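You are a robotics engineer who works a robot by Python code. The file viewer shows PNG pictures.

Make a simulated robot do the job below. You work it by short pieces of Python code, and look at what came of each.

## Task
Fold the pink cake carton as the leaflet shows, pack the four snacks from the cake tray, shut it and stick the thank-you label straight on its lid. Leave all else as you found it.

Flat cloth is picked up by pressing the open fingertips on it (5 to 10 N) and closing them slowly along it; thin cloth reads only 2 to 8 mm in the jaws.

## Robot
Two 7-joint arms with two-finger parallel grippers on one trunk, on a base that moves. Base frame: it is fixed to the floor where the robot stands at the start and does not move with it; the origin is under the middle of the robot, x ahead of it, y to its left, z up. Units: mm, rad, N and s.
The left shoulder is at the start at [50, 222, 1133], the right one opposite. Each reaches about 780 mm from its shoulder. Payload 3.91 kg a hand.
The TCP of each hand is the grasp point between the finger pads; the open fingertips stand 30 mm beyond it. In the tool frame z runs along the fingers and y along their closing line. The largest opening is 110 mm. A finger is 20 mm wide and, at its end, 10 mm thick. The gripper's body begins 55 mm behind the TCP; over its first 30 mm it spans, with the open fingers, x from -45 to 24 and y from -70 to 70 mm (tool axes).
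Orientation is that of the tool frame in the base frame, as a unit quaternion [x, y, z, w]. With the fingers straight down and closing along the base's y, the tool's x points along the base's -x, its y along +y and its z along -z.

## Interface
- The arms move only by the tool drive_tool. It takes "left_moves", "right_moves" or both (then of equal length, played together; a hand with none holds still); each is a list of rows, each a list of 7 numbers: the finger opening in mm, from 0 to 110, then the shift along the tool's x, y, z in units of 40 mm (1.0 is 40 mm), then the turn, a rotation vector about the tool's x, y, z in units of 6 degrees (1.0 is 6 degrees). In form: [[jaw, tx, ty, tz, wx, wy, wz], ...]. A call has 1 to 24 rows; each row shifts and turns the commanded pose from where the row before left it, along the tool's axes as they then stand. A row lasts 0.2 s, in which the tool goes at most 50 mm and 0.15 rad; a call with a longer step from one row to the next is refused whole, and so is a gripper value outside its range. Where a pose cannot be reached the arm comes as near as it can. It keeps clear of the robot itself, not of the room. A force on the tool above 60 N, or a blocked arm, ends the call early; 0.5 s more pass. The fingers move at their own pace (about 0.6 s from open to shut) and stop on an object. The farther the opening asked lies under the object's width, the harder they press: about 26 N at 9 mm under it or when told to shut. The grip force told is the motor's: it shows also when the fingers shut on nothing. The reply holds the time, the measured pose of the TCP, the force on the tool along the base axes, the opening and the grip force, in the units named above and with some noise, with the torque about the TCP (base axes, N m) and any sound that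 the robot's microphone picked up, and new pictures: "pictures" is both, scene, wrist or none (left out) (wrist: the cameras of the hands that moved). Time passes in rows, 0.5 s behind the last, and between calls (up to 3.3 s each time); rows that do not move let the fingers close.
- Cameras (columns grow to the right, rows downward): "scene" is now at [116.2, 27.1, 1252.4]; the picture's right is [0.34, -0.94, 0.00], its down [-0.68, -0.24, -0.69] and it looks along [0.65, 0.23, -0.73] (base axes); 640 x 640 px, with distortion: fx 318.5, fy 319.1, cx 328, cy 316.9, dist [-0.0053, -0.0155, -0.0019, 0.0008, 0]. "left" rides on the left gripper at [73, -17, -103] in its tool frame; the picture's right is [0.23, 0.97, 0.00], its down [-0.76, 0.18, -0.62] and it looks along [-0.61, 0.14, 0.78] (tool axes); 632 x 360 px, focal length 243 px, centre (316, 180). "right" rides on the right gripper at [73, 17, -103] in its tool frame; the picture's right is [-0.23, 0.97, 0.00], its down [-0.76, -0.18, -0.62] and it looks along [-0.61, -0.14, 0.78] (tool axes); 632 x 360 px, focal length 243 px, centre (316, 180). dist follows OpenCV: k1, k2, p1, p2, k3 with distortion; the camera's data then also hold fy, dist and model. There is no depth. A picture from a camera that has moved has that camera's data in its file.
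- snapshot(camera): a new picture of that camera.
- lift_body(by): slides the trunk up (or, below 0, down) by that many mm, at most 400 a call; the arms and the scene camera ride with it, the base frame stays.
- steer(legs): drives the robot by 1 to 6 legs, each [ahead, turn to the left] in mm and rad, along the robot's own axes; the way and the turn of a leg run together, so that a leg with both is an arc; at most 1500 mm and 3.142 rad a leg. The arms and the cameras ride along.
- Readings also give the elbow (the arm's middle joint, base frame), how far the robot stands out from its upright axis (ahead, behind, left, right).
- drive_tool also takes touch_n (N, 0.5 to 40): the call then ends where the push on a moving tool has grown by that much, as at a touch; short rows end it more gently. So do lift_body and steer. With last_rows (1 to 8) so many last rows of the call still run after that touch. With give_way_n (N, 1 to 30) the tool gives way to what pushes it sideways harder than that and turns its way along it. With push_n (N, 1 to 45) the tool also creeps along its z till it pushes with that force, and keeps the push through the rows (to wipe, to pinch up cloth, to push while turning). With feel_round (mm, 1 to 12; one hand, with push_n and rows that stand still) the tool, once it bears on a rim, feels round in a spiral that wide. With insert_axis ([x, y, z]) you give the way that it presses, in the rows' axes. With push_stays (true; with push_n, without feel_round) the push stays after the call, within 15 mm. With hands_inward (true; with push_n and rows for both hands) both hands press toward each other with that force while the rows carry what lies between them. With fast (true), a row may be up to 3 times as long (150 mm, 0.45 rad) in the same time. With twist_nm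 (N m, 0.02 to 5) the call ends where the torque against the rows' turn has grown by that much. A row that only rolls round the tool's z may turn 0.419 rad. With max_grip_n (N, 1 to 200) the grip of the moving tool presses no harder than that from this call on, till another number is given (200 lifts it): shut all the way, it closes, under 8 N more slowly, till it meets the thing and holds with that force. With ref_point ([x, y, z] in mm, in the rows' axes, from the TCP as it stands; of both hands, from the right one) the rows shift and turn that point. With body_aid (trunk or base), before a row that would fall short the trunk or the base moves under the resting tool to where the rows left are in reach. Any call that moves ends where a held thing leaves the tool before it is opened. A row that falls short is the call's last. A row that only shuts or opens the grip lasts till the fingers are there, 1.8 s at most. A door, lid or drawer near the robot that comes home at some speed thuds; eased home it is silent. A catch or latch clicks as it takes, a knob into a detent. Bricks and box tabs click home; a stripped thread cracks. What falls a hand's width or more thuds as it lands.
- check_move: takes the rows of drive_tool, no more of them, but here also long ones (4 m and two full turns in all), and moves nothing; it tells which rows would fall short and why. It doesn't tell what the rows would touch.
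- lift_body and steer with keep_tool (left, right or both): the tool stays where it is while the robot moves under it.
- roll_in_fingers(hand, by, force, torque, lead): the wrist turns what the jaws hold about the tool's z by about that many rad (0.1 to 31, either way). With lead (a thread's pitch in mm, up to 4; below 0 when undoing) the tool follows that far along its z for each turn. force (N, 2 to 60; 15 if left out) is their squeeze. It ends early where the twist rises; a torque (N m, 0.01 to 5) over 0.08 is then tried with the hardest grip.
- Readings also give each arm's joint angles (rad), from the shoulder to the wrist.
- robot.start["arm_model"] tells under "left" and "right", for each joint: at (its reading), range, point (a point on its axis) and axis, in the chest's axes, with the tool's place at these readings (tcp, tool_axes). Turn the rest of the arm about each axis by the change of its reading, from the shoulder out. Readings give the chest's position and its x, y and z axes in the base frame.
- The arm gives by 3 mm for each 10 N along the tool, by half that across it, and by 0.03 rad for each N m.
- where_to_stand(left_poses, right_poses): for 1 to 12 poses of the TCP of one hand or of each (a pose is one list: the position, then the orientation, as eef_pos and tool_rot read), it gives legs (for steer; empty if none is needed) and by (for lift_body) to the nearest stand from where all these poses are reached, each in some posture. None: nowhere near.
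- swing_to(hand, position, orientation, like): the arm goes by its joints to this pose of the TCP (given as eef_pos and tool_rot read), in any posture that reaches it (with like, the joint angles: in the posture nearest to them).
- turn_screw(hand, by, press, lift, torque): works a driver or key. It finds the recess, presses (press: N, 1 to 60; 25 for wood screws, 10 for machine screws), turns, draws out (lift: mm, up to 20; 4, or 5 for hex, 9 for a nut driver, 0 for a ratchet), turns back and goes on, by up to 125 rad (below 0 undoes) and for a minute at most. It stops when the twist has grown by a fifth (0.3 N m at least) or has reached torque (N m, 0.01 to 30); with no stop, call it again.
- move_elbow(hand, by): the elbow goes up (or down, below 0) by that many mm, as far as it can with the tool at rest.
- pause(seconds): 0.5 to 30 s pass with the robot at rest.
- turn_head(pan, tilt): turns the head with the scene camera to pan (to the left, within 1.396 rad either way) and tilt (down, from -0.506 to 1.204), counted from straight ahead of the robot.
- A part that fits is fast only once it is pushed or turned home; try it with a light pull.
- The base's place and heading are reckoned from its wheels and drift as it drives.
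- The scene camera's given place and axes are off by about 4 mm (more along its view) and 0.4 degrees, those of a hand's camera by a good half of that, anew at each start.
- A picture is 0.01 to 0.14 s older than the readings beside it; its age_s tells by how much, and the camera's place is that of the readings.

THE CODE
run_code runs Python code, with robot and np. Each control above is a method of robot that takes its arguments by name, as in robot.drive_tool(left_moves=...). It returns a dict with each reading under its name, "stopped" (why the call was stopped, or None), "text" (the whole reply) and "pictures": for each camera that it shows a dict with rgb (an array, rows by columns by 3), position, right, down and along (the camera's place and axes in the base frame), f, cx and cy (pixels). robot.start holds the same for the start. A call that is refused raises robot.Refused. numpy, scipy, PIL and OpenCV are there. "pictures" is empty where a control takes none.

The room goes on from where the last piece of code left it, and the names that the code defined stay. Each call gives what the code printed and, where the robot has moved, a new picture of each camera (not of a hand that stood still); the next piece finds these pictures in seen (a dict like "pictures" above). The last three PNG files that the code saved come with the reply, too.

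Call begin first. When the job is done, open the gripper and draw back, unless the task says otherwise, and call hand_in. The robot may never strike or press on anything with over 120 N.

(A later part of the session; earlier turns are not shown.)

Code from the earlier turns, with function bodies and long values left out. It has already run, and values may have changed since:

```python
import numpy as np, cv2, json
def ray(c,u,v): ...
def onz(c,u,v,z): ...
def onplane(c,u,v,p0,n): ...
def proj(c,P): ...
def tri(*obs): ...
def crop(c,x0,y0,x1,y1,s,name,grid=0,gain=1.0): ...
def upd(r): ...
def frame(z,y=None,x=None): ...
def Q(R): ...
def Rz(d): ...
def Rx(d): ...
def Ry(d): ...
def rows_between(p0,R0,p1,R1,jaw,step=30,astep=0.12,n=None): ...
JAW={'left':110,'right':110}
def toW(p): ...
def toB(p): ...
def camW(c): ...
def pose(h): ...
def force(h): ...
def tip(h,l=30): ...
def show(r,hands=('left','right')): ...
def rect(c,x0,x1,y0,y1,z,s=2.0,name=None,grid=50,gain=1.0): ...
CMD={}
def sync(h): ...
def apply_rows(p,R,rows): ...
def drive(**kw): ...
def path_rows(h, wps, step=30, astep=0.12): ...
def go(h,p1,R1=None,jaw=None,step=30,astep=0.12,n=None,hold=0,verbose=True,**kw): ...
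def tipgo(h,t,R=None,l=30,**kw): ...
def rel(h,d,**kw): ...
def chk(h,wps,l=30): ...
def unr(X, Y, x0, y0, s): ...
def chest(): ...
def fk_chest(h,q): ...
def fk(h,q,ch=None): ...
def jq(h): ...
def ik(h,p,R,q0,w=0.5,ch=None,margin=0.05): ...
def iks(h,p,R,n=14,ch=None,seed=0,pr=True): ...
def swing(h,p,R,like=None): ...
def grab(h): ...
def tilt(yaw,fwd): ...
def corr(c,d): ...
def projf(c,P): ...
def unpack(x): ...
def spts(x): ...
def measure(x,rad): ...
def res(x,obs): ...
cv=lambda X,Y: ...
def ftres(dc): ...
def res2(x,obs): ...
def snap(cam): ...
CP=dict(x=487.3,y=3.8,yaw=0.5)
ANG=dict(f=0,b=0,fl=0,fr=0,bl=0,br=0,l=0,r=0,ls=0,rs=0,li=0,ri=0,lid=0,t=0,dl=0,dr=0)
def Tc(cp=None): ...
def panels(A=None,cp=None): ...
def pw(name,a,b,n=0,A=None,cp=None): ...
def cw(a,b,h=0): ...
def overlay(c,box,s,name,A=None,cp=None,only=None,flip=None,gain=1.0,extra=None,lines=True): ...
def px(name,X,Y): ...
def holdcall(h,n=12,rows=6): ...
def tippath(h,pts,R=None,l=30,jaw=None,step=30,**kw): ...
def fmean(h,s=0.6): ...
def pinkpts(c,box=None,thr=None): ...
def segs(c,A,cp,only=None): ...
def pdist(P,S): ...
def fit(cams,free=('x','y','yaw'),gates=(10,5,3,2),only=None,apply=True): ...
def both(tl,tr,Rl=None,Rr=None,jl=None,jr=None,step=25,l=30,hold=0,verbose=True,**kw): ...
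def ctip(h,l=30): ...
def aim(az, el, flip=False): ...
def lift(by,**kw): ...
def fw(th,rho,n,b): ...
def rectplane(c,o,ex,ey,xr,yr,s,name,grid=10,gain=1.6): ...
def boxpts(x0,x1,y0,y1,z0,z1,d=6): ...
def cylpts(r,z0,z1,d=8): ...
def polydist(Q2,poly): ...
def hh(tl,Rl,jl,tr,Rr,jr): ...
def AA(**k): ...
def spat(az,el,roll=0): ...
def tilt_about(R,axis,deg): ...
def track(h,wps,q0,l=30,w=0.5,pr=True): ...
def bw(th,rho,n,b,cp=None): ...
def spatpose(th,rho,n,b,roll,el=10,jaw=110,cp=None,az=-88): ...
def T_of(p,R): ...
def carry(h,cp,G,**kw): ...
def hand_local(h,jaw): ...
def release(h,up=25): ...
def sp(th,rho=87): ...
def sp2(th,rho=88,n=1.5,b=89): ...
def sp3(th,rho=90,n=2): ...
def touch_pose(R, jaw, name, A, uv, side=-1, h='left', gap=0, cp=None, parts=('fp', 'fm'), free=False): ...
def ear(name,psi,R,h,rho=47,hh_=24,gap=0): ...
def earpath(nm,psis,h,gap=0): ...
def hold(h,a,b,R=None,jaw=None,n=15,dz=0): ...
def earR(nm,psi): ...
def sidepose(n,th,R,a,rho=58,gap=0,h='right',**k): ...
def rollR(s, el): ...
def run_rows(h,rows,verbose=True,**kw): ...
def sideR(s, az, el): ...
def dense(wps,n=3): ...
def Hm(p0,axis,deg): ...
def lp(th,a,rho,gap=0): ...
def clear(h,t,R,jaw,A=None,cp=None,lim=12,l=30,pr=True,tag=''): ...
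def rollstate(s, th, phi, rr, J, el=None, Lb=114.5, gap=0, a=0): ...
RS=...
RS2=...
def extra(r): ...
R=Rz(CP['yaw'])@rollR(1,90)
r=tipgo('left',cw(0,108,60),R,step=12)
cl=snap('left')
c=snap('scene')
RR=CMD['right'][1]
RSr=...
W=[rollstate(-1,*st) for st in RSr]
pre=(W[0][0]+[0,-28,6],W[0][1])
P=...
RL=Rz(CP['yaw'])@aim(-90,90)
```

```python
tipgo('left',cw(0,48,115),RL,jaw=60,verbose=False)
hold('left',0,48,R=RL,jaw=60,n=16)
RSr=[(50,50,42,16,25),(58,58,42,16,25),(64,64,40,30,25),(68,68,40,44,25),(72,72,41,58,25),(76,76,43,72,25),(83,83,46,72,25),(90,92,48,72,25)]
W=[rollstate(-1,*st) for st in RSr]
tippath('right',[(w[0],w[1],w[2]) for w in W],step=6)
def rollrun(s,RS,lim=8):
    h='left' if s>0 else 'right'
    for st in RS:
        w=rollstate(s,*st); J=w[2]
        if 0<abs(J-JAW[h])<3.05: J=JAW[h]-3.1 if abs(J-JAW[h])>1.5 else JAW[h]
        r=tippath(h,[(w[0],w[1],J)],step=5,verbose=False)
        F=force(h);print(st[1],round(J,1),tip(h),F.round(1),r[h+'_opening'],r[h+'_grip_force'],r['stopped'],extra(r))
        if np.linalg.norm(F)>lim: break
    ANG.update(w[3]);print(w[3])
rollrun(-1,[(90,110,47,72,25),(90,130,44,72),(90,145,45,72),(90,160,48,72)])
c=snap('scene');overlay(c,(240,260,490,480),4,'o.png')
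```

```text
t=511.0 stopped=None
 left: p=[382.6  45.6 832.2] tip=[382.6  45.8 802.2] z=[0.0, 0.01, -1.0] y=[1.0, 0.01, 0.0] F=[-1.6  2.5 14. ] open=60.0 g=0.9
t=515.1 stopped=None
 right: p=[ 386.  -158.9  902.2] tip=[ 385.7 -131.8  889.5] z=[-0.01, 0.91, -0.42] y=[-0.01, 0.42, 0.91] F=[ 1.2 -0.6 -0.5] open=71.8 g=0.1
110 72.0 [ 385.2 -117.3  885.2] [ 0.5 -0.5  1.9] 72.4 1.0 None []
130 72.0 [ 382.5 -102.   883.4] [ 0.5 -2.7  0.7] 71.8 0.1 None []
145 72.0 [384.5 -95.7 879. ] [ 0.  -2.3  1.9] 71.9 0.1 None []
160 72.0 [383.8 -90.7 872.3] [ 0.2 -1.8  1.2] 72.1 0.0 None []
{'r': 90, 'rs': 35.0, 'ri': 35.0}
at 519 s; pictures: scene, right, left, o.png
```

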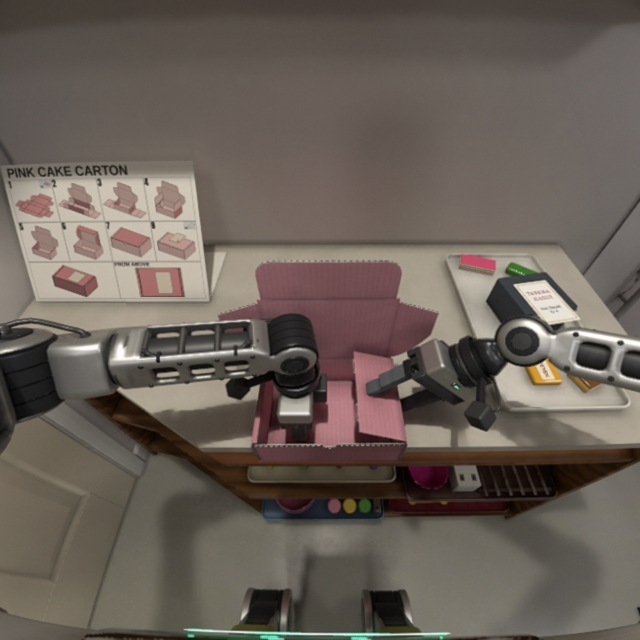

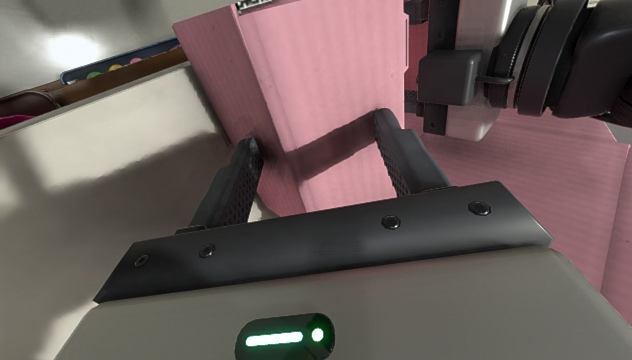

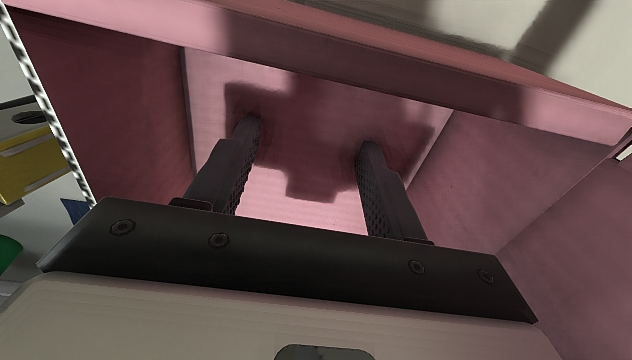

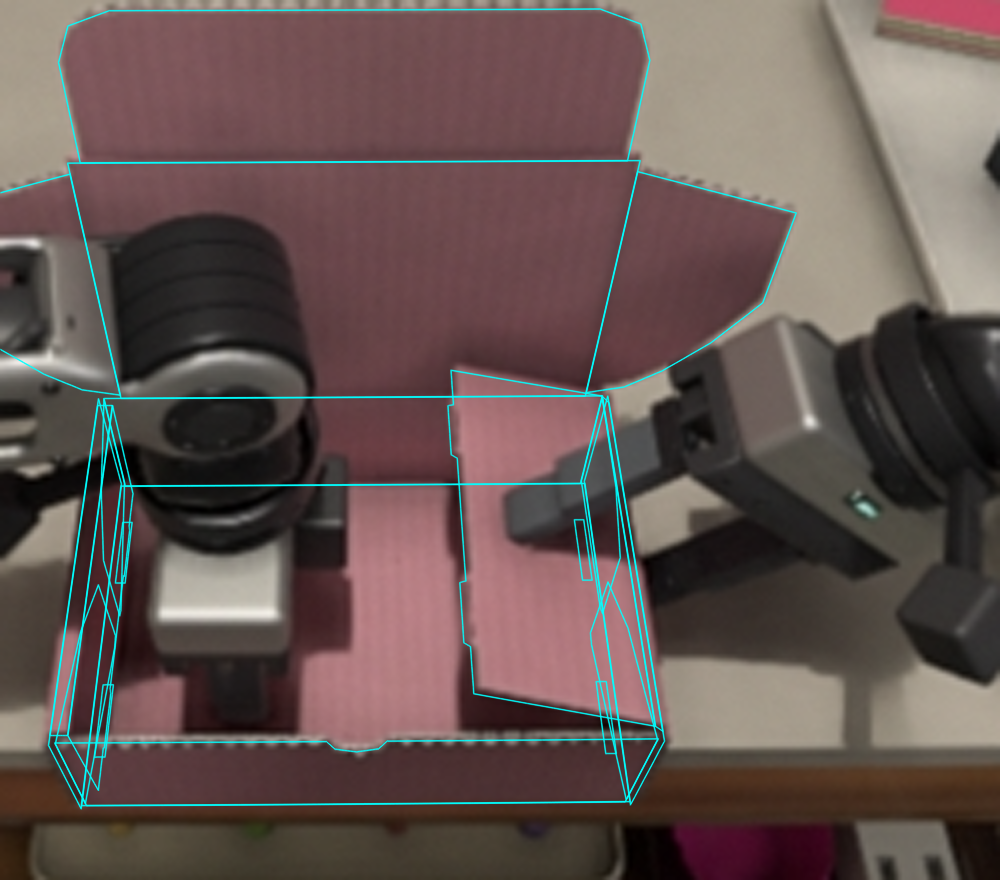

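```python
rollrun(-1,RS2+[(90,228,57,None,90),(90,234,59,None,90),(90,240,61,None,90),(90,246,63,None,90),(90,250,65,None,90)])
c=snap('scene');overlay(c,(240,260,490,480),4,'o.png')
cr=snap('right');overlay(cr,(150,0,450,230),3.5,'o1.png',gain=1.5,only=['r','rs','ri','f','slotra','slotrb','base'])
```

```text
167 72.0 [385.4 -90.4 870.9] [ 0.6 -1.8  2. ] 72.1 0.1 None []
174 72.0 [385.4 -86.4 867.1] [-0.9 -3.3  2.3] 72.4 0.9 None []
181 72.0 [384.  -84.6 862.9] [-0.3 -3.   1.9] 72.4 1.3 None []
188 72.0 [383.9 -83.5 859.9] [-0.3 -3.4  4.9] 72.4 0.2 None []
196 67.6 [384.4 -84.5 854.3] [-0.4 -2.3  2.3] 67.5 1.1 None []
202 64.1 [384.3 -85.1 850.9] [-0.9 -1.7 -0.2] 63.9 1.3 None []
208 59.9 [383.3 -87.  849.5] [-0.5 -1.7 -0.8] 60.5 1.7 None []
214 56.8 [383.8 -88.3 847. ] [-1.1 -1.6  3.1] 57.3 1.6 None []
222 52.2 [383.9 -90.5 843. ] [-1.4 -3.1  4.8] 53.0 2.2 None []
228 48.2 [385.1 -91.6 839.3] [ 0.1 -5.6  7.4] 49.0 3.0 None []
{'r': 90, 'rs': 69.0, 'ri': 69.0}
at 526 s; pictures: scene, right, o.png, o1.png
```

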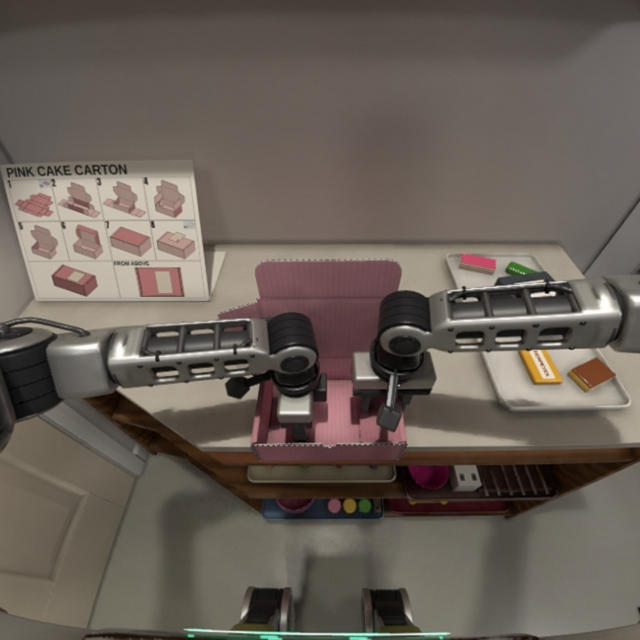

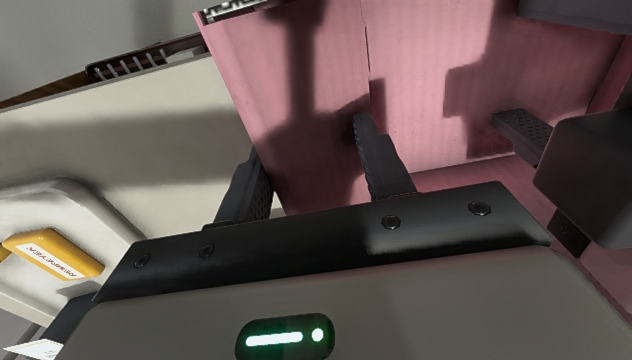

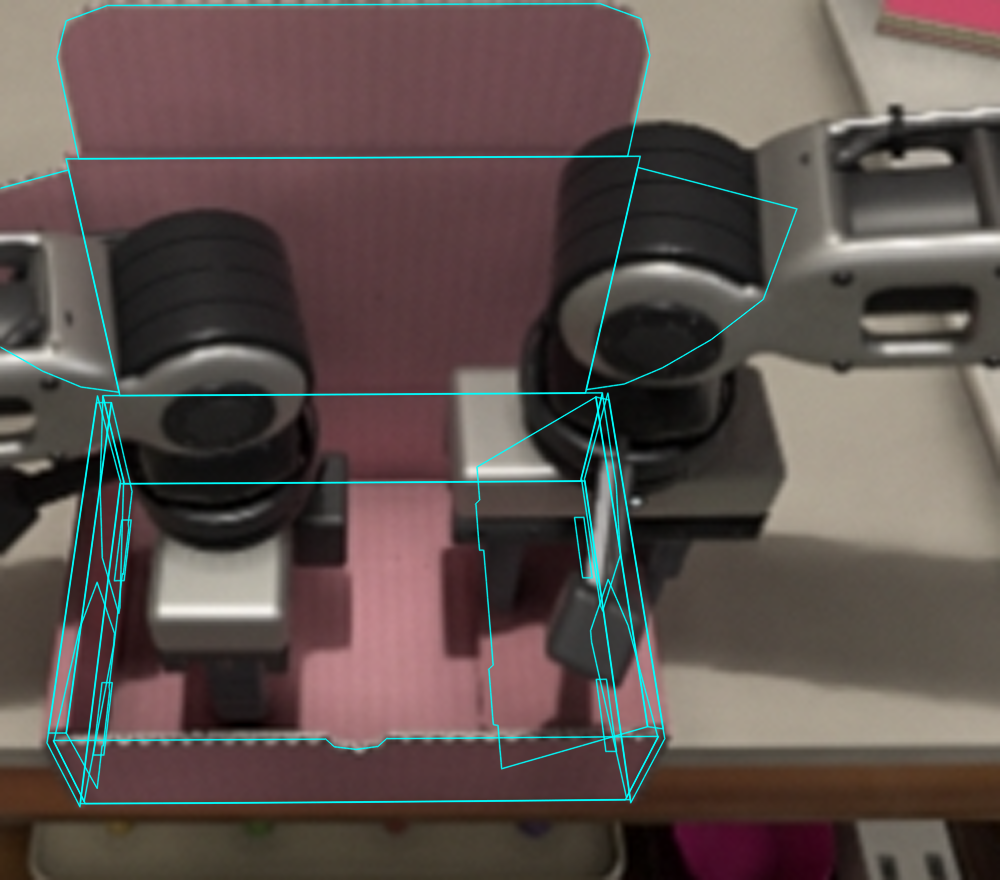

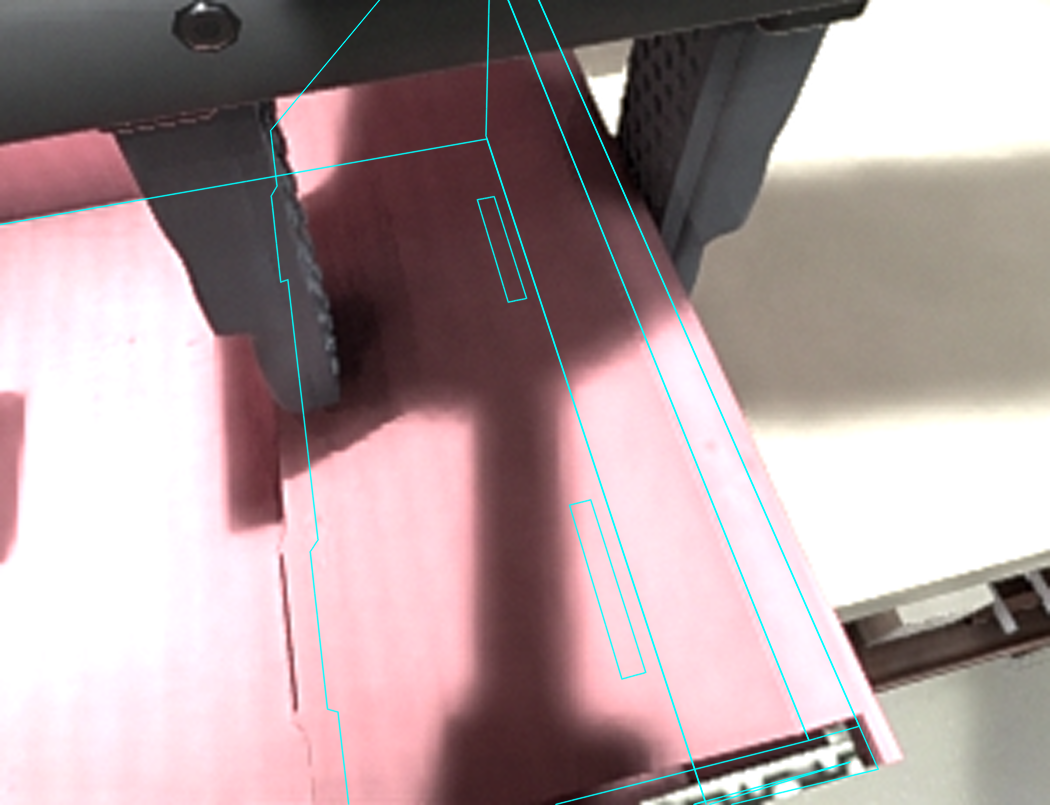

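```python
rel('right',[0,-2.5,0.5],verbose=False)
rollrun(-1,[(90,232,59,None,90,117),(90,238,61,None,90,117),(90,243,63,None,90,117),(90,248,65,None,90,117),(90,252,66,None,90,117)])
cr=snap('right');overlay(cr,(150,0,450,230),3.5,'o1.png',gain=1.5,only=['r','rs','ri','f','slotra','slotrb','base'])
```

```text
232 48.2 [385.2 -92.4 832.7] [-1.3 -0.1  0.3] 48.3 1.4 stopped in row 1 (right hand): the held thing left the tool; the commanded pose is now the measured one ['stopped in row 1 (right hand): the held thing left the tool; the commanded pose is now the measured one']
238 45.1 [385.6 -95.3 827.4] [0.2 2.3 0.8] 45.7 1.1 None []
243 41.6 [385.6 -98.2 822.8] [-0.2  0.9  1.9] 42.2 0.5 None []
248 37.5 [384.1 -99.4 817.1] [0.3 1.  1.4] 38.5 0.1 None []
252 33.6 [ 383.5 -102.2  814.7] [-0.3  1.5  1.6] 33.6 0.6 None []
{'r': 90, 'rs': 81.0, 'ri': 81.0}
at 530 s; pictures: scene, right, o1.png
```

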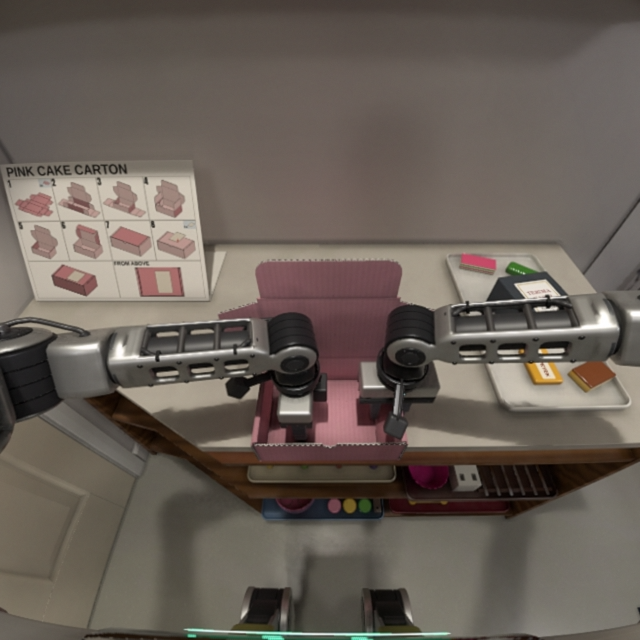

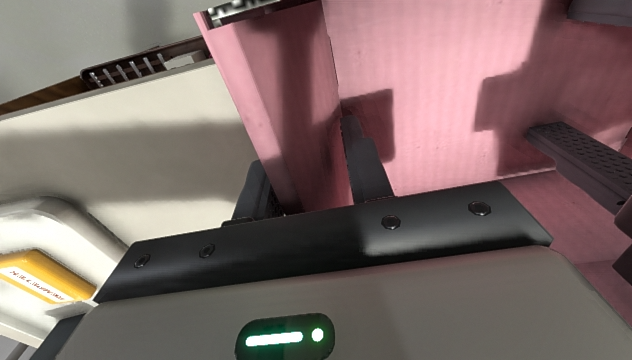

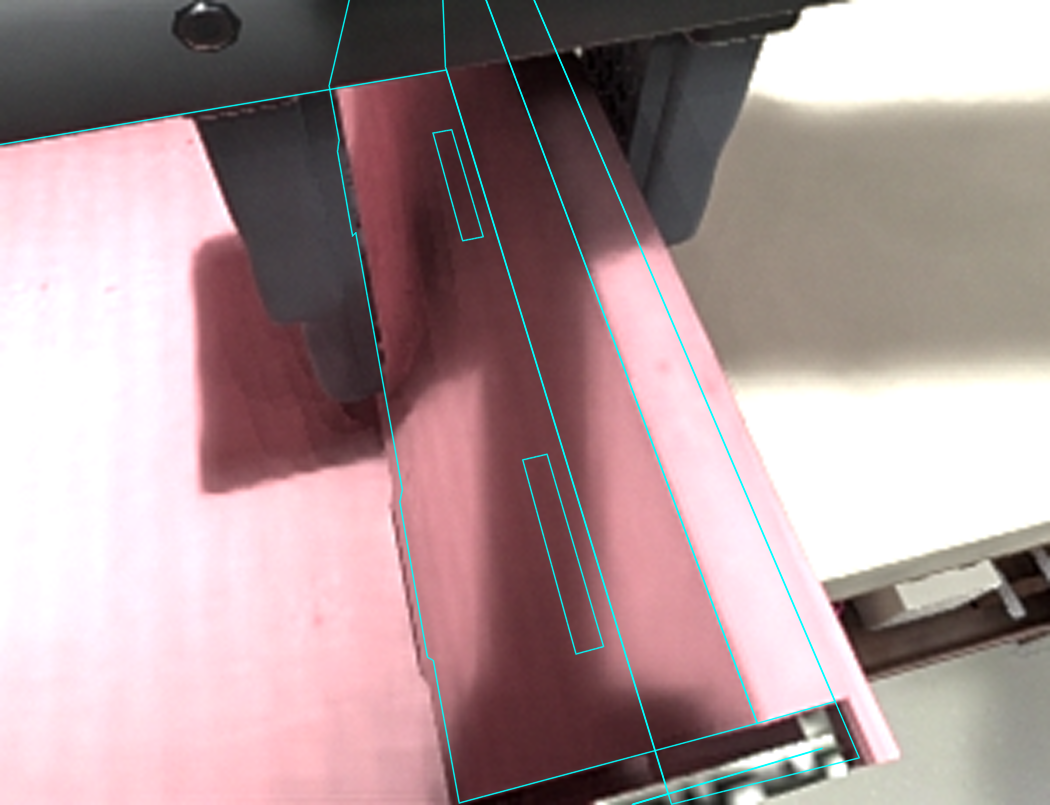

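```python
R=Rz(CP['yaw'])@rollR(-1,90)
r=tipgo('right',cw(0,-101,8.5),R,step=3,hold=1)
for J,bb,hh_ in [(26,103,8.5),(19,105,8.5),(13,107,9),(0,110.5,9)]:
    r=tipgo('right',cw(0,-bb,hh_),R,jaw=J,hold=3,verbose=False)
    print(J,tip('right'),force('right').round(1),r['right_ft_torque'],r['right_opening'],r['right_grip_force'],extra(r))
r=upd(robot.pause(seconds=1));print(r['right_opening'],extra(r))
```

```text
t=530.6 stopped=None
 right: p=[ 384.4 -102.   839.8] tip=[ 384.4 -101.9  809.8] z=[-0.0, 0.0, -1.0] y=[-0.02, 1.0, 0.0] F=[0.9 2.3 3.6] open=33.8 g=1.3
26 [ 384.  -103.7  811.9] [0.1 4.  2.9] [0.44, 0.04, -0.01] 29.6 9.3 []
19 [ 385.  -105.3  809.9] [-0.   3.   5.9] [0.6, 0.13, -0.03] 25.2 14.2 []
13 [ 385.5 -105.9  810.1] [-0.7  2.1  4.9] [0.67, 0.09, 0.01] 21.0 21.2 []
0 [ 385.7 -112.9  812. ] [-1.  -2.3  9.1] [0.21, 0.14, 0.05] 9.6 25.9 []
8.6 []
at 536 s; pictures: scene, right
```

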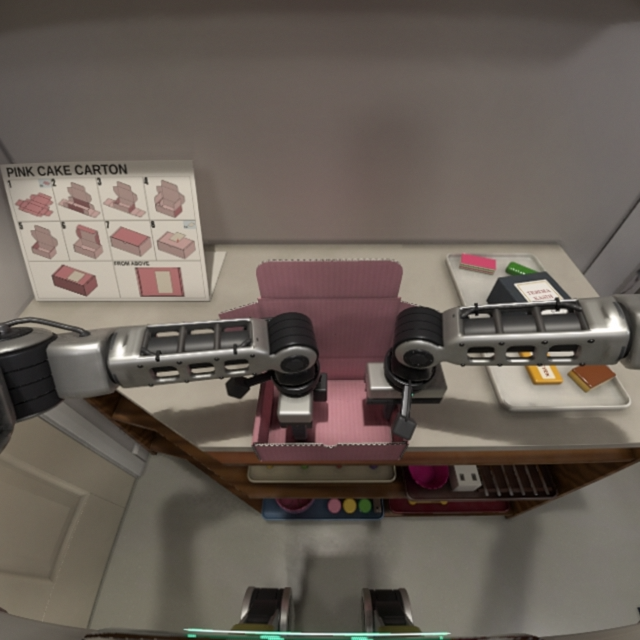

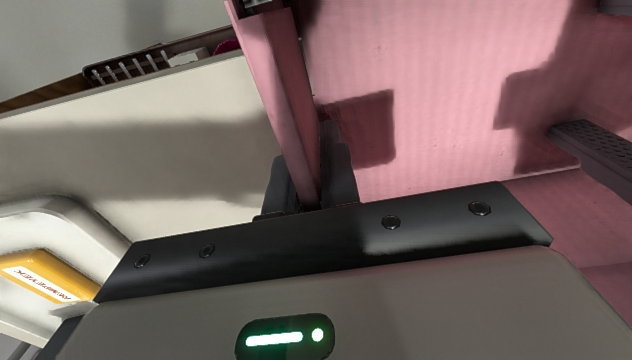

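```python
sync('right')
r=tipgo('right',cw(0,-110.5,12),R,jaw=30,hold=2)
r=tipgo('right',cw(0,-110,60),R,step=12)
cr=snap('right');overlay(cr,(150,0,450,230),3.5,'o1.png',gain=1.5,lines=False)
```

```text
t=536.9 stopped=None
 right: p=[ 383.6 -111.5  838.9] tip=[ 383.6 -111.6  808.9] z=[-0.0, -0.0, -1.0] y=[-0.01, 1.0, -0.0] F=[-0.1  1.  -0.9] open=29.8 g=0.0
  >> heard: click, click
t=538.4 stopped=None
 right: p=[ 382.5 -111.2  887.7] tip=[ 382.5 -111.3  857.7] z=[-0.0, -0.0, -1.0] y=[-0.01, 1.0, -0.0] F=[-1.2  1.   1. ] open=29.8 g=0.0
at 538 s; pictures: scene, right, o1.png
```

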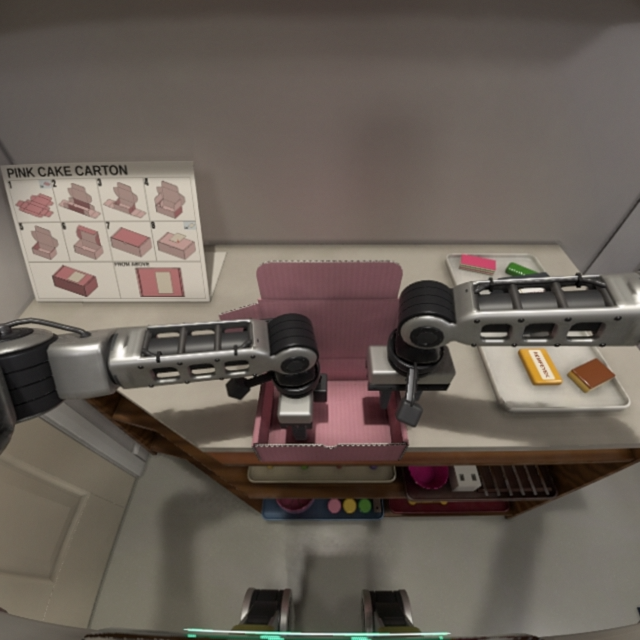

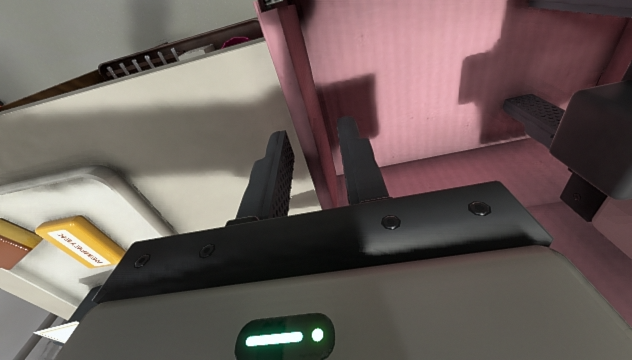

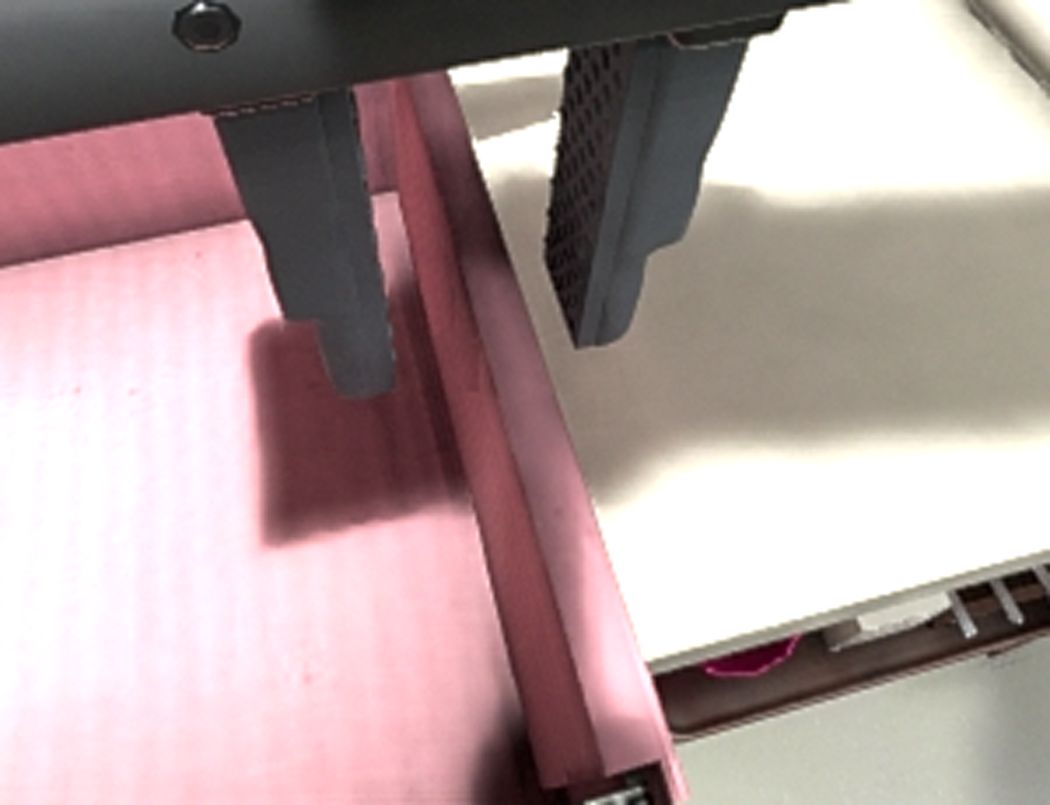

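```python
ANG.update(r=90,rs=90,ri=90)
release('left',up=110)
tipgo('left',np.array([370,200,930.]),verbose=False)
c=snap('scene');fit([c],free=('x','y','yaw','f','b','lid'))
R=Rz(CP['yaw'])@rollR(-1,90)
tipgo('right',cw(-10,-109.5,35),R,step=12,verbose=False)
r=rel('right',[0,0,0],jaw=0,hold=4)
sync('right');G=np.linalg.inv(Tc())@T_of(*CMD['right'])
rel('right',[0,0,4],verbose=False)
cp=dict(x=428,y=-2,yaw=0)
T=Tc(cp)@G
go('right',T[:3,3]+[0,0,4],T[:3,:3],step=12);go('right',T[:3,3],T[:3,:3],step=3)
CP.update(cp)
rel('right',[0,0,0],jaw=30,hold=2,verbose=False)
rel('right',[0,0,70],verbose=False)
tipgo('right',np.array([380,-230,940.]),verbose=False)
c=snap('scene');fit([c],free=('x','y','yaw','f','b','lid'));overlay(c,(190,210,470,470),4,'o.png')
```

```text
{'x': 383.2, 'y': -2.4, 'yaw': 0.8, 'f': 90.1, 'b': 86.8, 'lid': 1.8} n [679] of [1868] med 0.66
t=544.2 stopped=None
 right: p=[ 374.3 -112.   861.9] tip=[ 374.4 -112.   831.9] z=[0.0, -0.0, -1.0] y=[-0.02, 1.0, -0.0] F=[ 0.7  0.4 -1.3] open=9.1 g=26.3
t=546.0 stopped=None
 right: p=[ 417.3 -111.9  866.8] tip=[ 417.4 -111.8  836.8] z=[0.0, 0.0, -1.0] y=[-0.0, 1.0, 0.0] F=[ 0.4  0.5 -1.6] open=9.1 g=25.6
t=546.7 stopped=None
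 right: p=[ 417.2 -110.9  862.1] tip=[ 417.3 -110.8  832.1] z=[0.0, 0.0, -1.0] y=[-0.0, 1.0, 0.0] F=[-0.  -0.5 -0.1] open=9.1 g=26.3
{'x': 428.5, 'y': -1.1, 'yaw': 0.0, 'f': 89.8, 'b': 86.9, 'lid': 1.8} n [632] of [1732] med 0.31
at 550 s; pictures: scene, right, left, o.png
```

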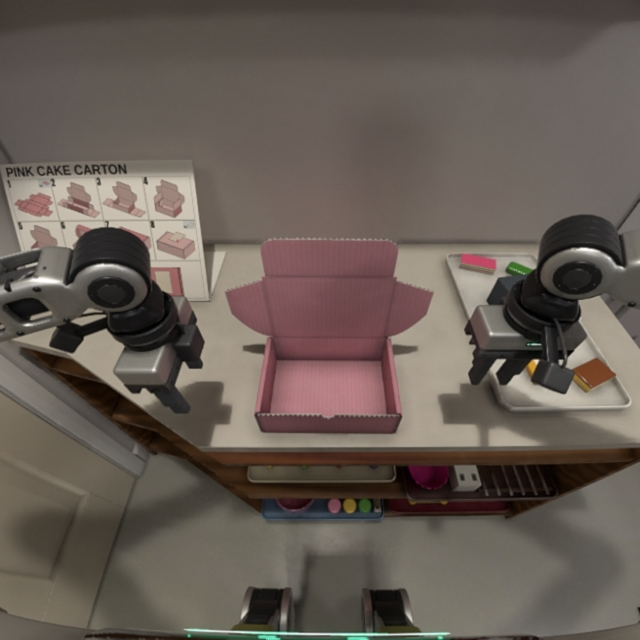

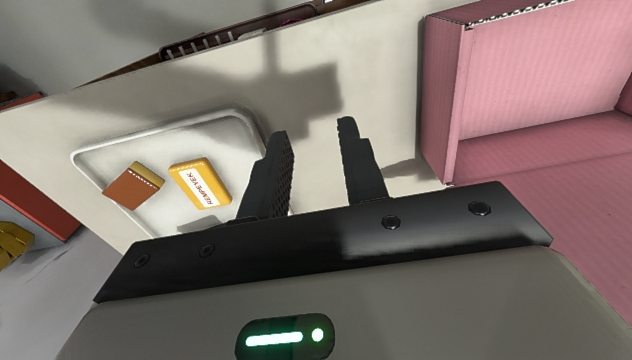

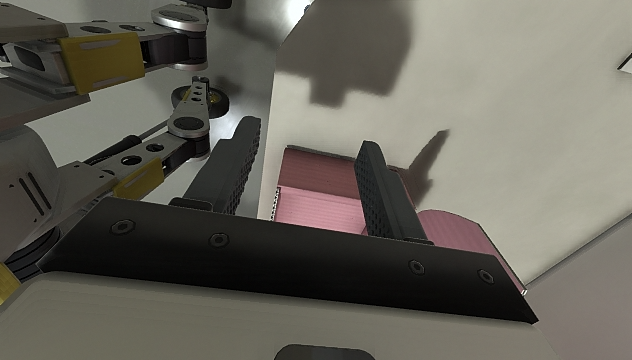

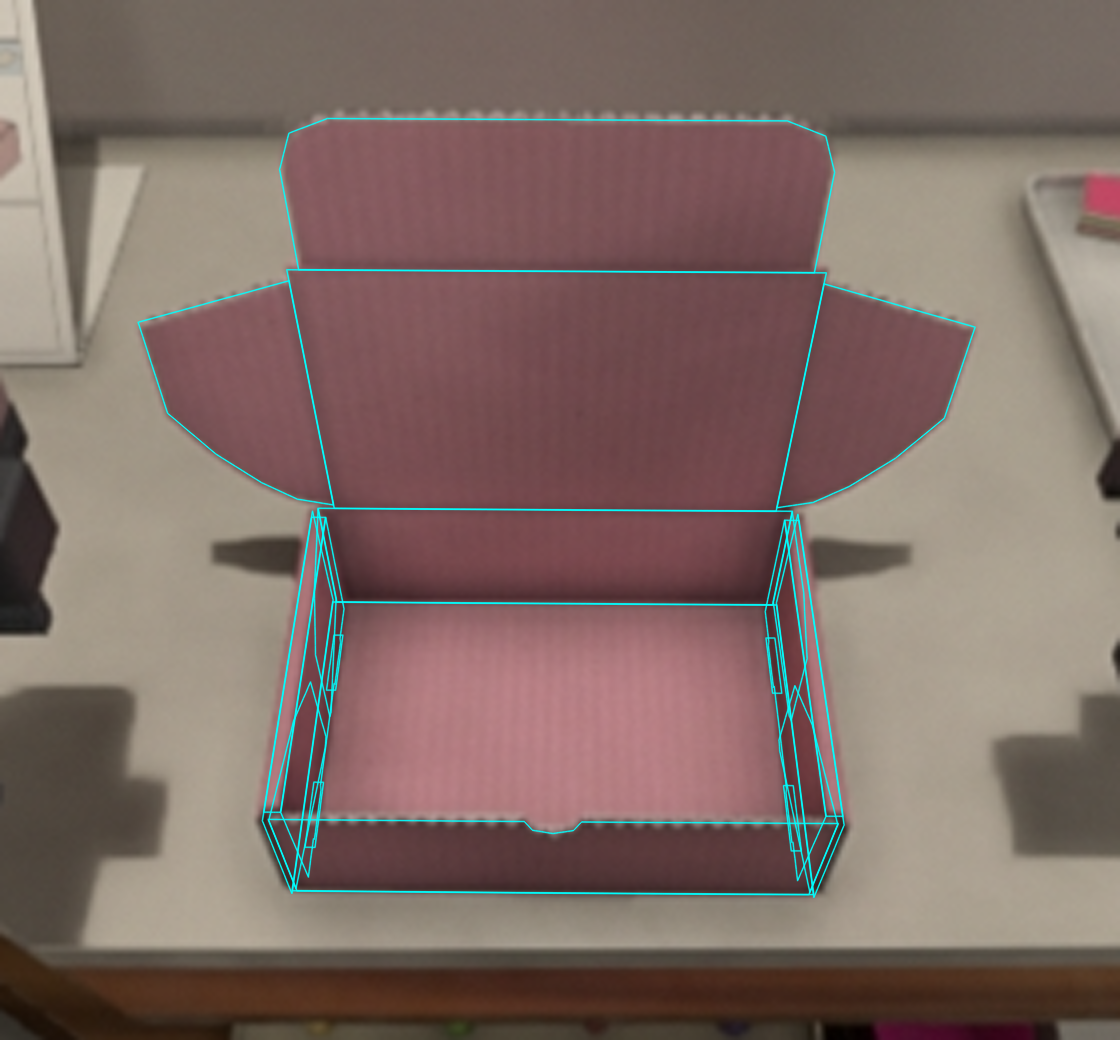

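```python
ANG.update(fl=90,fr=90,bl=90,br=90)
def dustpath(s,ths,el=30,rad=45,al=232,gap=0):
    n='dl' if s>0 else 'dr';h='left' if s>0 else 'right';R=Rz(CP['yaw'])@rollR(s,el)
    return [(touch_pose(R,0,n,AA(**{n:th}),(al,s*(102+rad)),-1,h,gap=gap),R) for th in ths]
ths=[0,15,30,45,60,75,90,105,120,130,137]
DP=dustpath(-1,ths)
Hl=pw('t',289-11,-48) if False else (panels()['lid'][0]@[289-10,-48,0,1])[:3]
RL=Rz(CP['yaw'])@Ry(1.3)@aim(-90,90)
print(Hl,RL[:,2], panels()['lid'][0][:3,0])
clear('left',Hl,RL,3,lim=10)
for th,(t,R) in zip(ths,DP):
    print(th,t.round(0),hh(Hl,RL,3,t,R,0),end=' ');clear('right',t,R,0,A=AA(dr=th),lim=12)
top=Hl+[3,0,100]
chk('left',[(np.array([400,150,1110.]),RL),(top,RL),(Hl,RL)])
st=DP[0][0]+[15,0,0]
chk('right',[(np.array([420,-240,990.]),rollR(-1,60)),(st+[0,-70,30],DP[0][1]),(st,DP[0][1]),DP[4],DP[6],DP[-1]])
clear('right',st+[0,-70,30],DP[0][1],0,lim=30);clear('right',st,DP[0][1],0,lim=30)
```

```text
[ 508.9  -49.1 1006.9] [-0. -0. -1.] [0. 0. 1.]
 fp-lid:0 fp-t:0 fm-lid:0 fm-t:0 body-t:3
0 [ 520. -148.  960.] 92  fp-dr:0 fm-dr:0
15 [ 508. -150.  960.] 94  fp-dr:0 fm-dr:2
30 [ 496. -148.  960.] 93  fp-dr:0 fm-dr:3
45 [ 485. -143.  960.] 88  fp-dr:0 fm-dr:4
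60 [ 474. -135.  961.] 81  fp-dr:0 fm-dr:5
75 [ 467. -123.  961.] 73  fp-dr:0 fm-dr:5
90 [ 463. -109.  961.] 64  fp-dr:0 fm-dr:5
105 [ 462. -100.  961.] 58  fp-dr:0 fm-dr:5
120 [464. -90. 961.] 51  fp-dr:0 fm-dr:4
130 [466. -83. 961.] 47  fp-dr:0 fm-dr:4
137 [468. -78. 961.] 44  fp-dr:0 fm-dr:3
every row is in reach
every row is in reach
 
 fp-dr:14 fm-dr:15
at 550 s; pictures: scene
```

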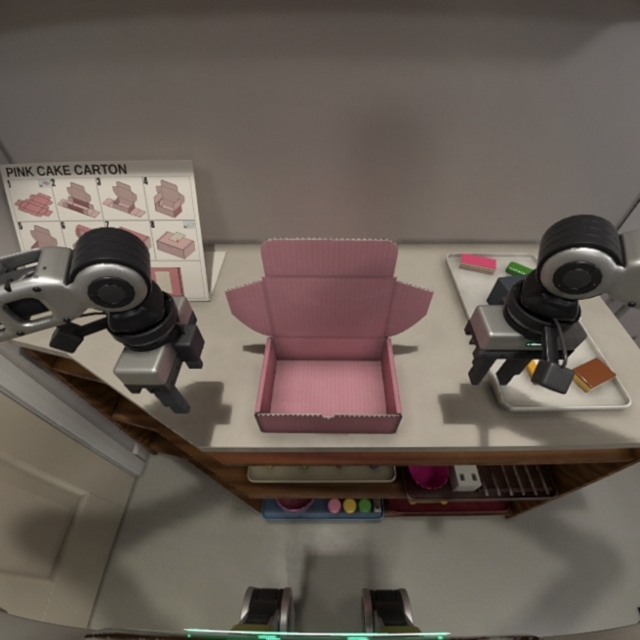

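```python
tippath('left',[(np.array([400,200,1022.]),RL,40),(np.array([509,190,1022.]),RL,40),(Hl+[0,40,14],RL,40),(Hl+[0,0,12],RL,40)],step=25)
tipgo('left',Hl+[0,0,1],RL,step=4,jaw=40)
tippath('right',[(np.array([420,-240,990.]),rollR(-1,60),0),(st+[0,-70,30],DP[0][1],0),(st,DP[0][1],0)],step=25)
c=snap('scene');overlay(c,(190,130,520,470),3,'o.png')
cl=snap('left');overlay(cl,(100,0,532,300),2.5,'o2.png')
```

```text
t=554.4 stopped=None
 left: p=[ 508.   -47.5 1049.9] tip=[ 507.2  -47.6 1019.9] z=[-0.03, -0.0, -1.0] y=[1.0, 0.01, -0.03] F=[ 0.5 -0.6  0.5] open=39.8 g=0.0
t=555.5 stopped=None
 left: p=[ 510.3  -48.1 1038.9] tip=[ 509.5  -48.2 1008.9] z=[-0.02, -0.0, -1.0] y=[1.0, 0.01, -0.02] F=[ 0.9 -0.5 -0.7] open=39.8 g=0.1
t=558.9 stopped=None
 right: p=[ 535.2 -172.6  973.5] tip=[ 534.9 -146.6  958.4] z=[-0.01, 0.86, -0.5] y=[0.0, 0.5, 0.86] F=[ 0.4 -0.2 -0.6] open=0.0 g=20.5
at 559 s; pictures: scene, right, left, o.png, o2.png
```

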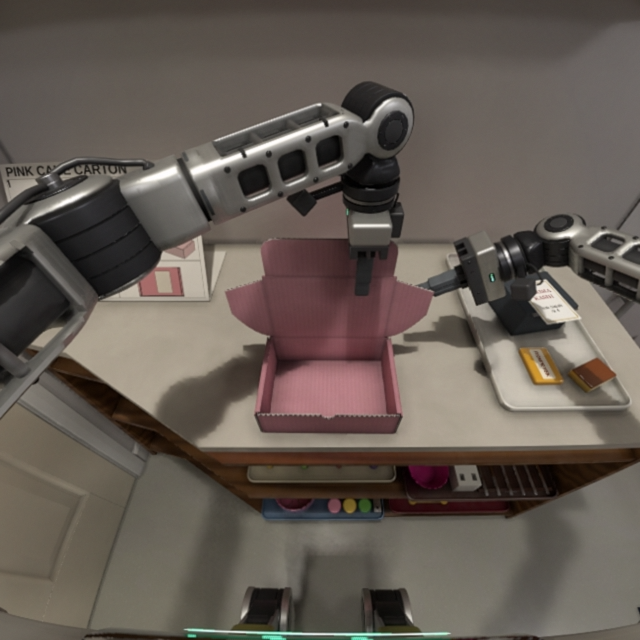

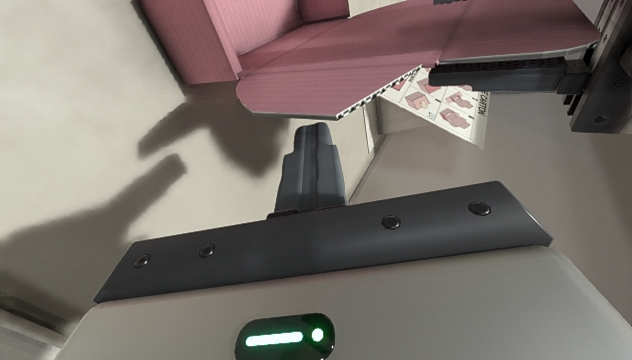

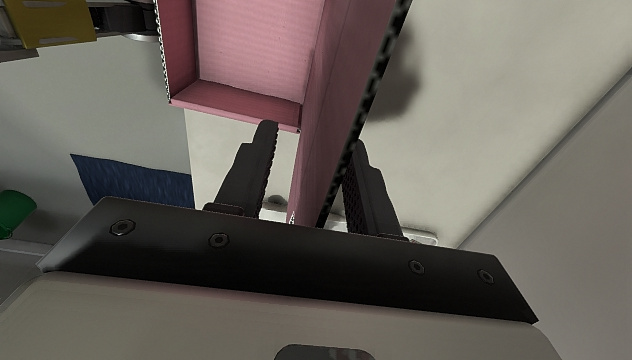

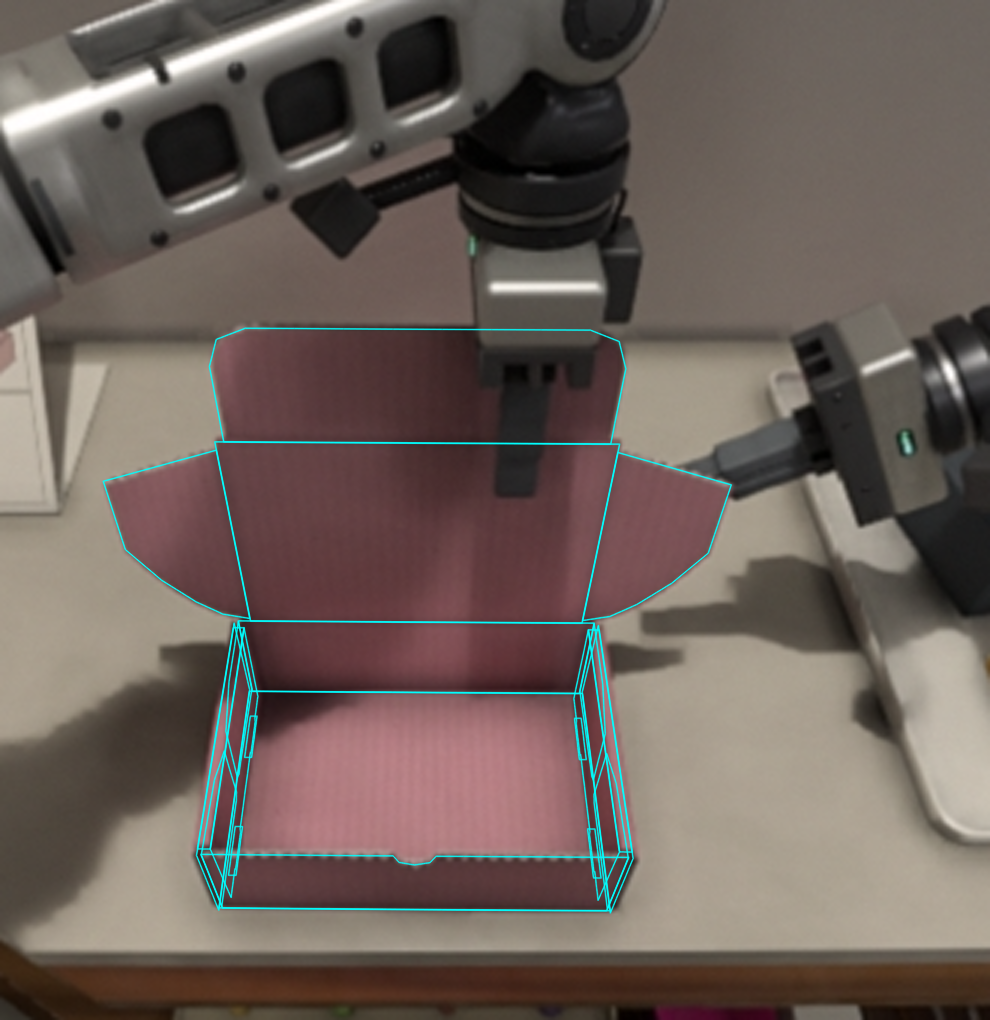

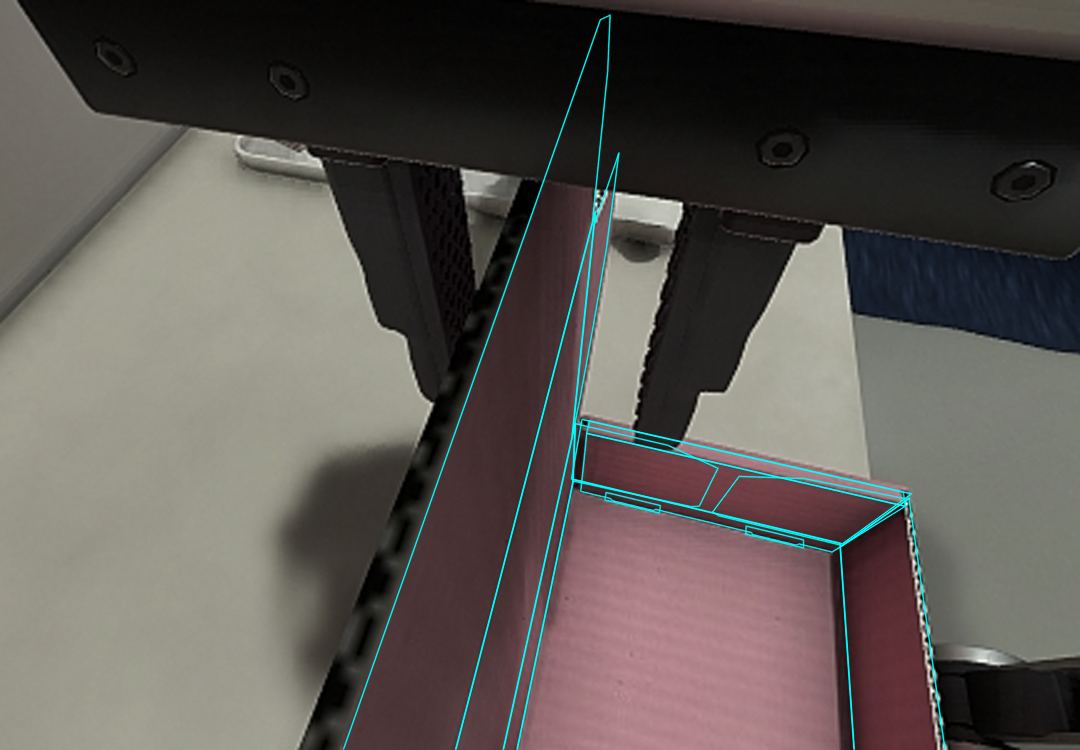

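```python
rel('left',[0,0,0],jaw=10,hold=2,verbose=False)
rel('left',[0,0,0],jaw=0,hold=2)
rel('left',[0,0,-2],hold=1)
tippath('right',DP[:5],step=6)
ANG['dr']=60
c=snap('scene');overlay(c,(230,200,480,470),4,'o.png')
```

```text
t=560.8 stopped=None
 left: p=[ 510.3  -48.  1039. ] tip=[ 509.5  -48.1 1009. ] z=[-0.03, -0.0, -1.0] y=[1.0, 0.0, -0.03] F=[1.1 0.2 0.1] open=2.8 g=25.9
t=561.3 stopped=None
 left: p=[ 510.1  -48.  1039. ] tip=[ 509.3  -48.1 1009. ] z=[-0.03, -0.0, -1.0] y=[1.0, 0.0, -0.03] F=[ 0.3 -1.3  3.8] open=2.8 g=25.8
t=564.5 stopped=None
 right: p=[ 474.7 -161.6  975.8] tip=[ 474.8 -135.6  960.8] z=[0.0, 0.87, -0.5] y=[0.0, 0.5, 0.87] F=[ 2.9  0.2 -0.4] open=0.0 g=20.3
at 565 s; pictures: scene, right, left, o.png
```

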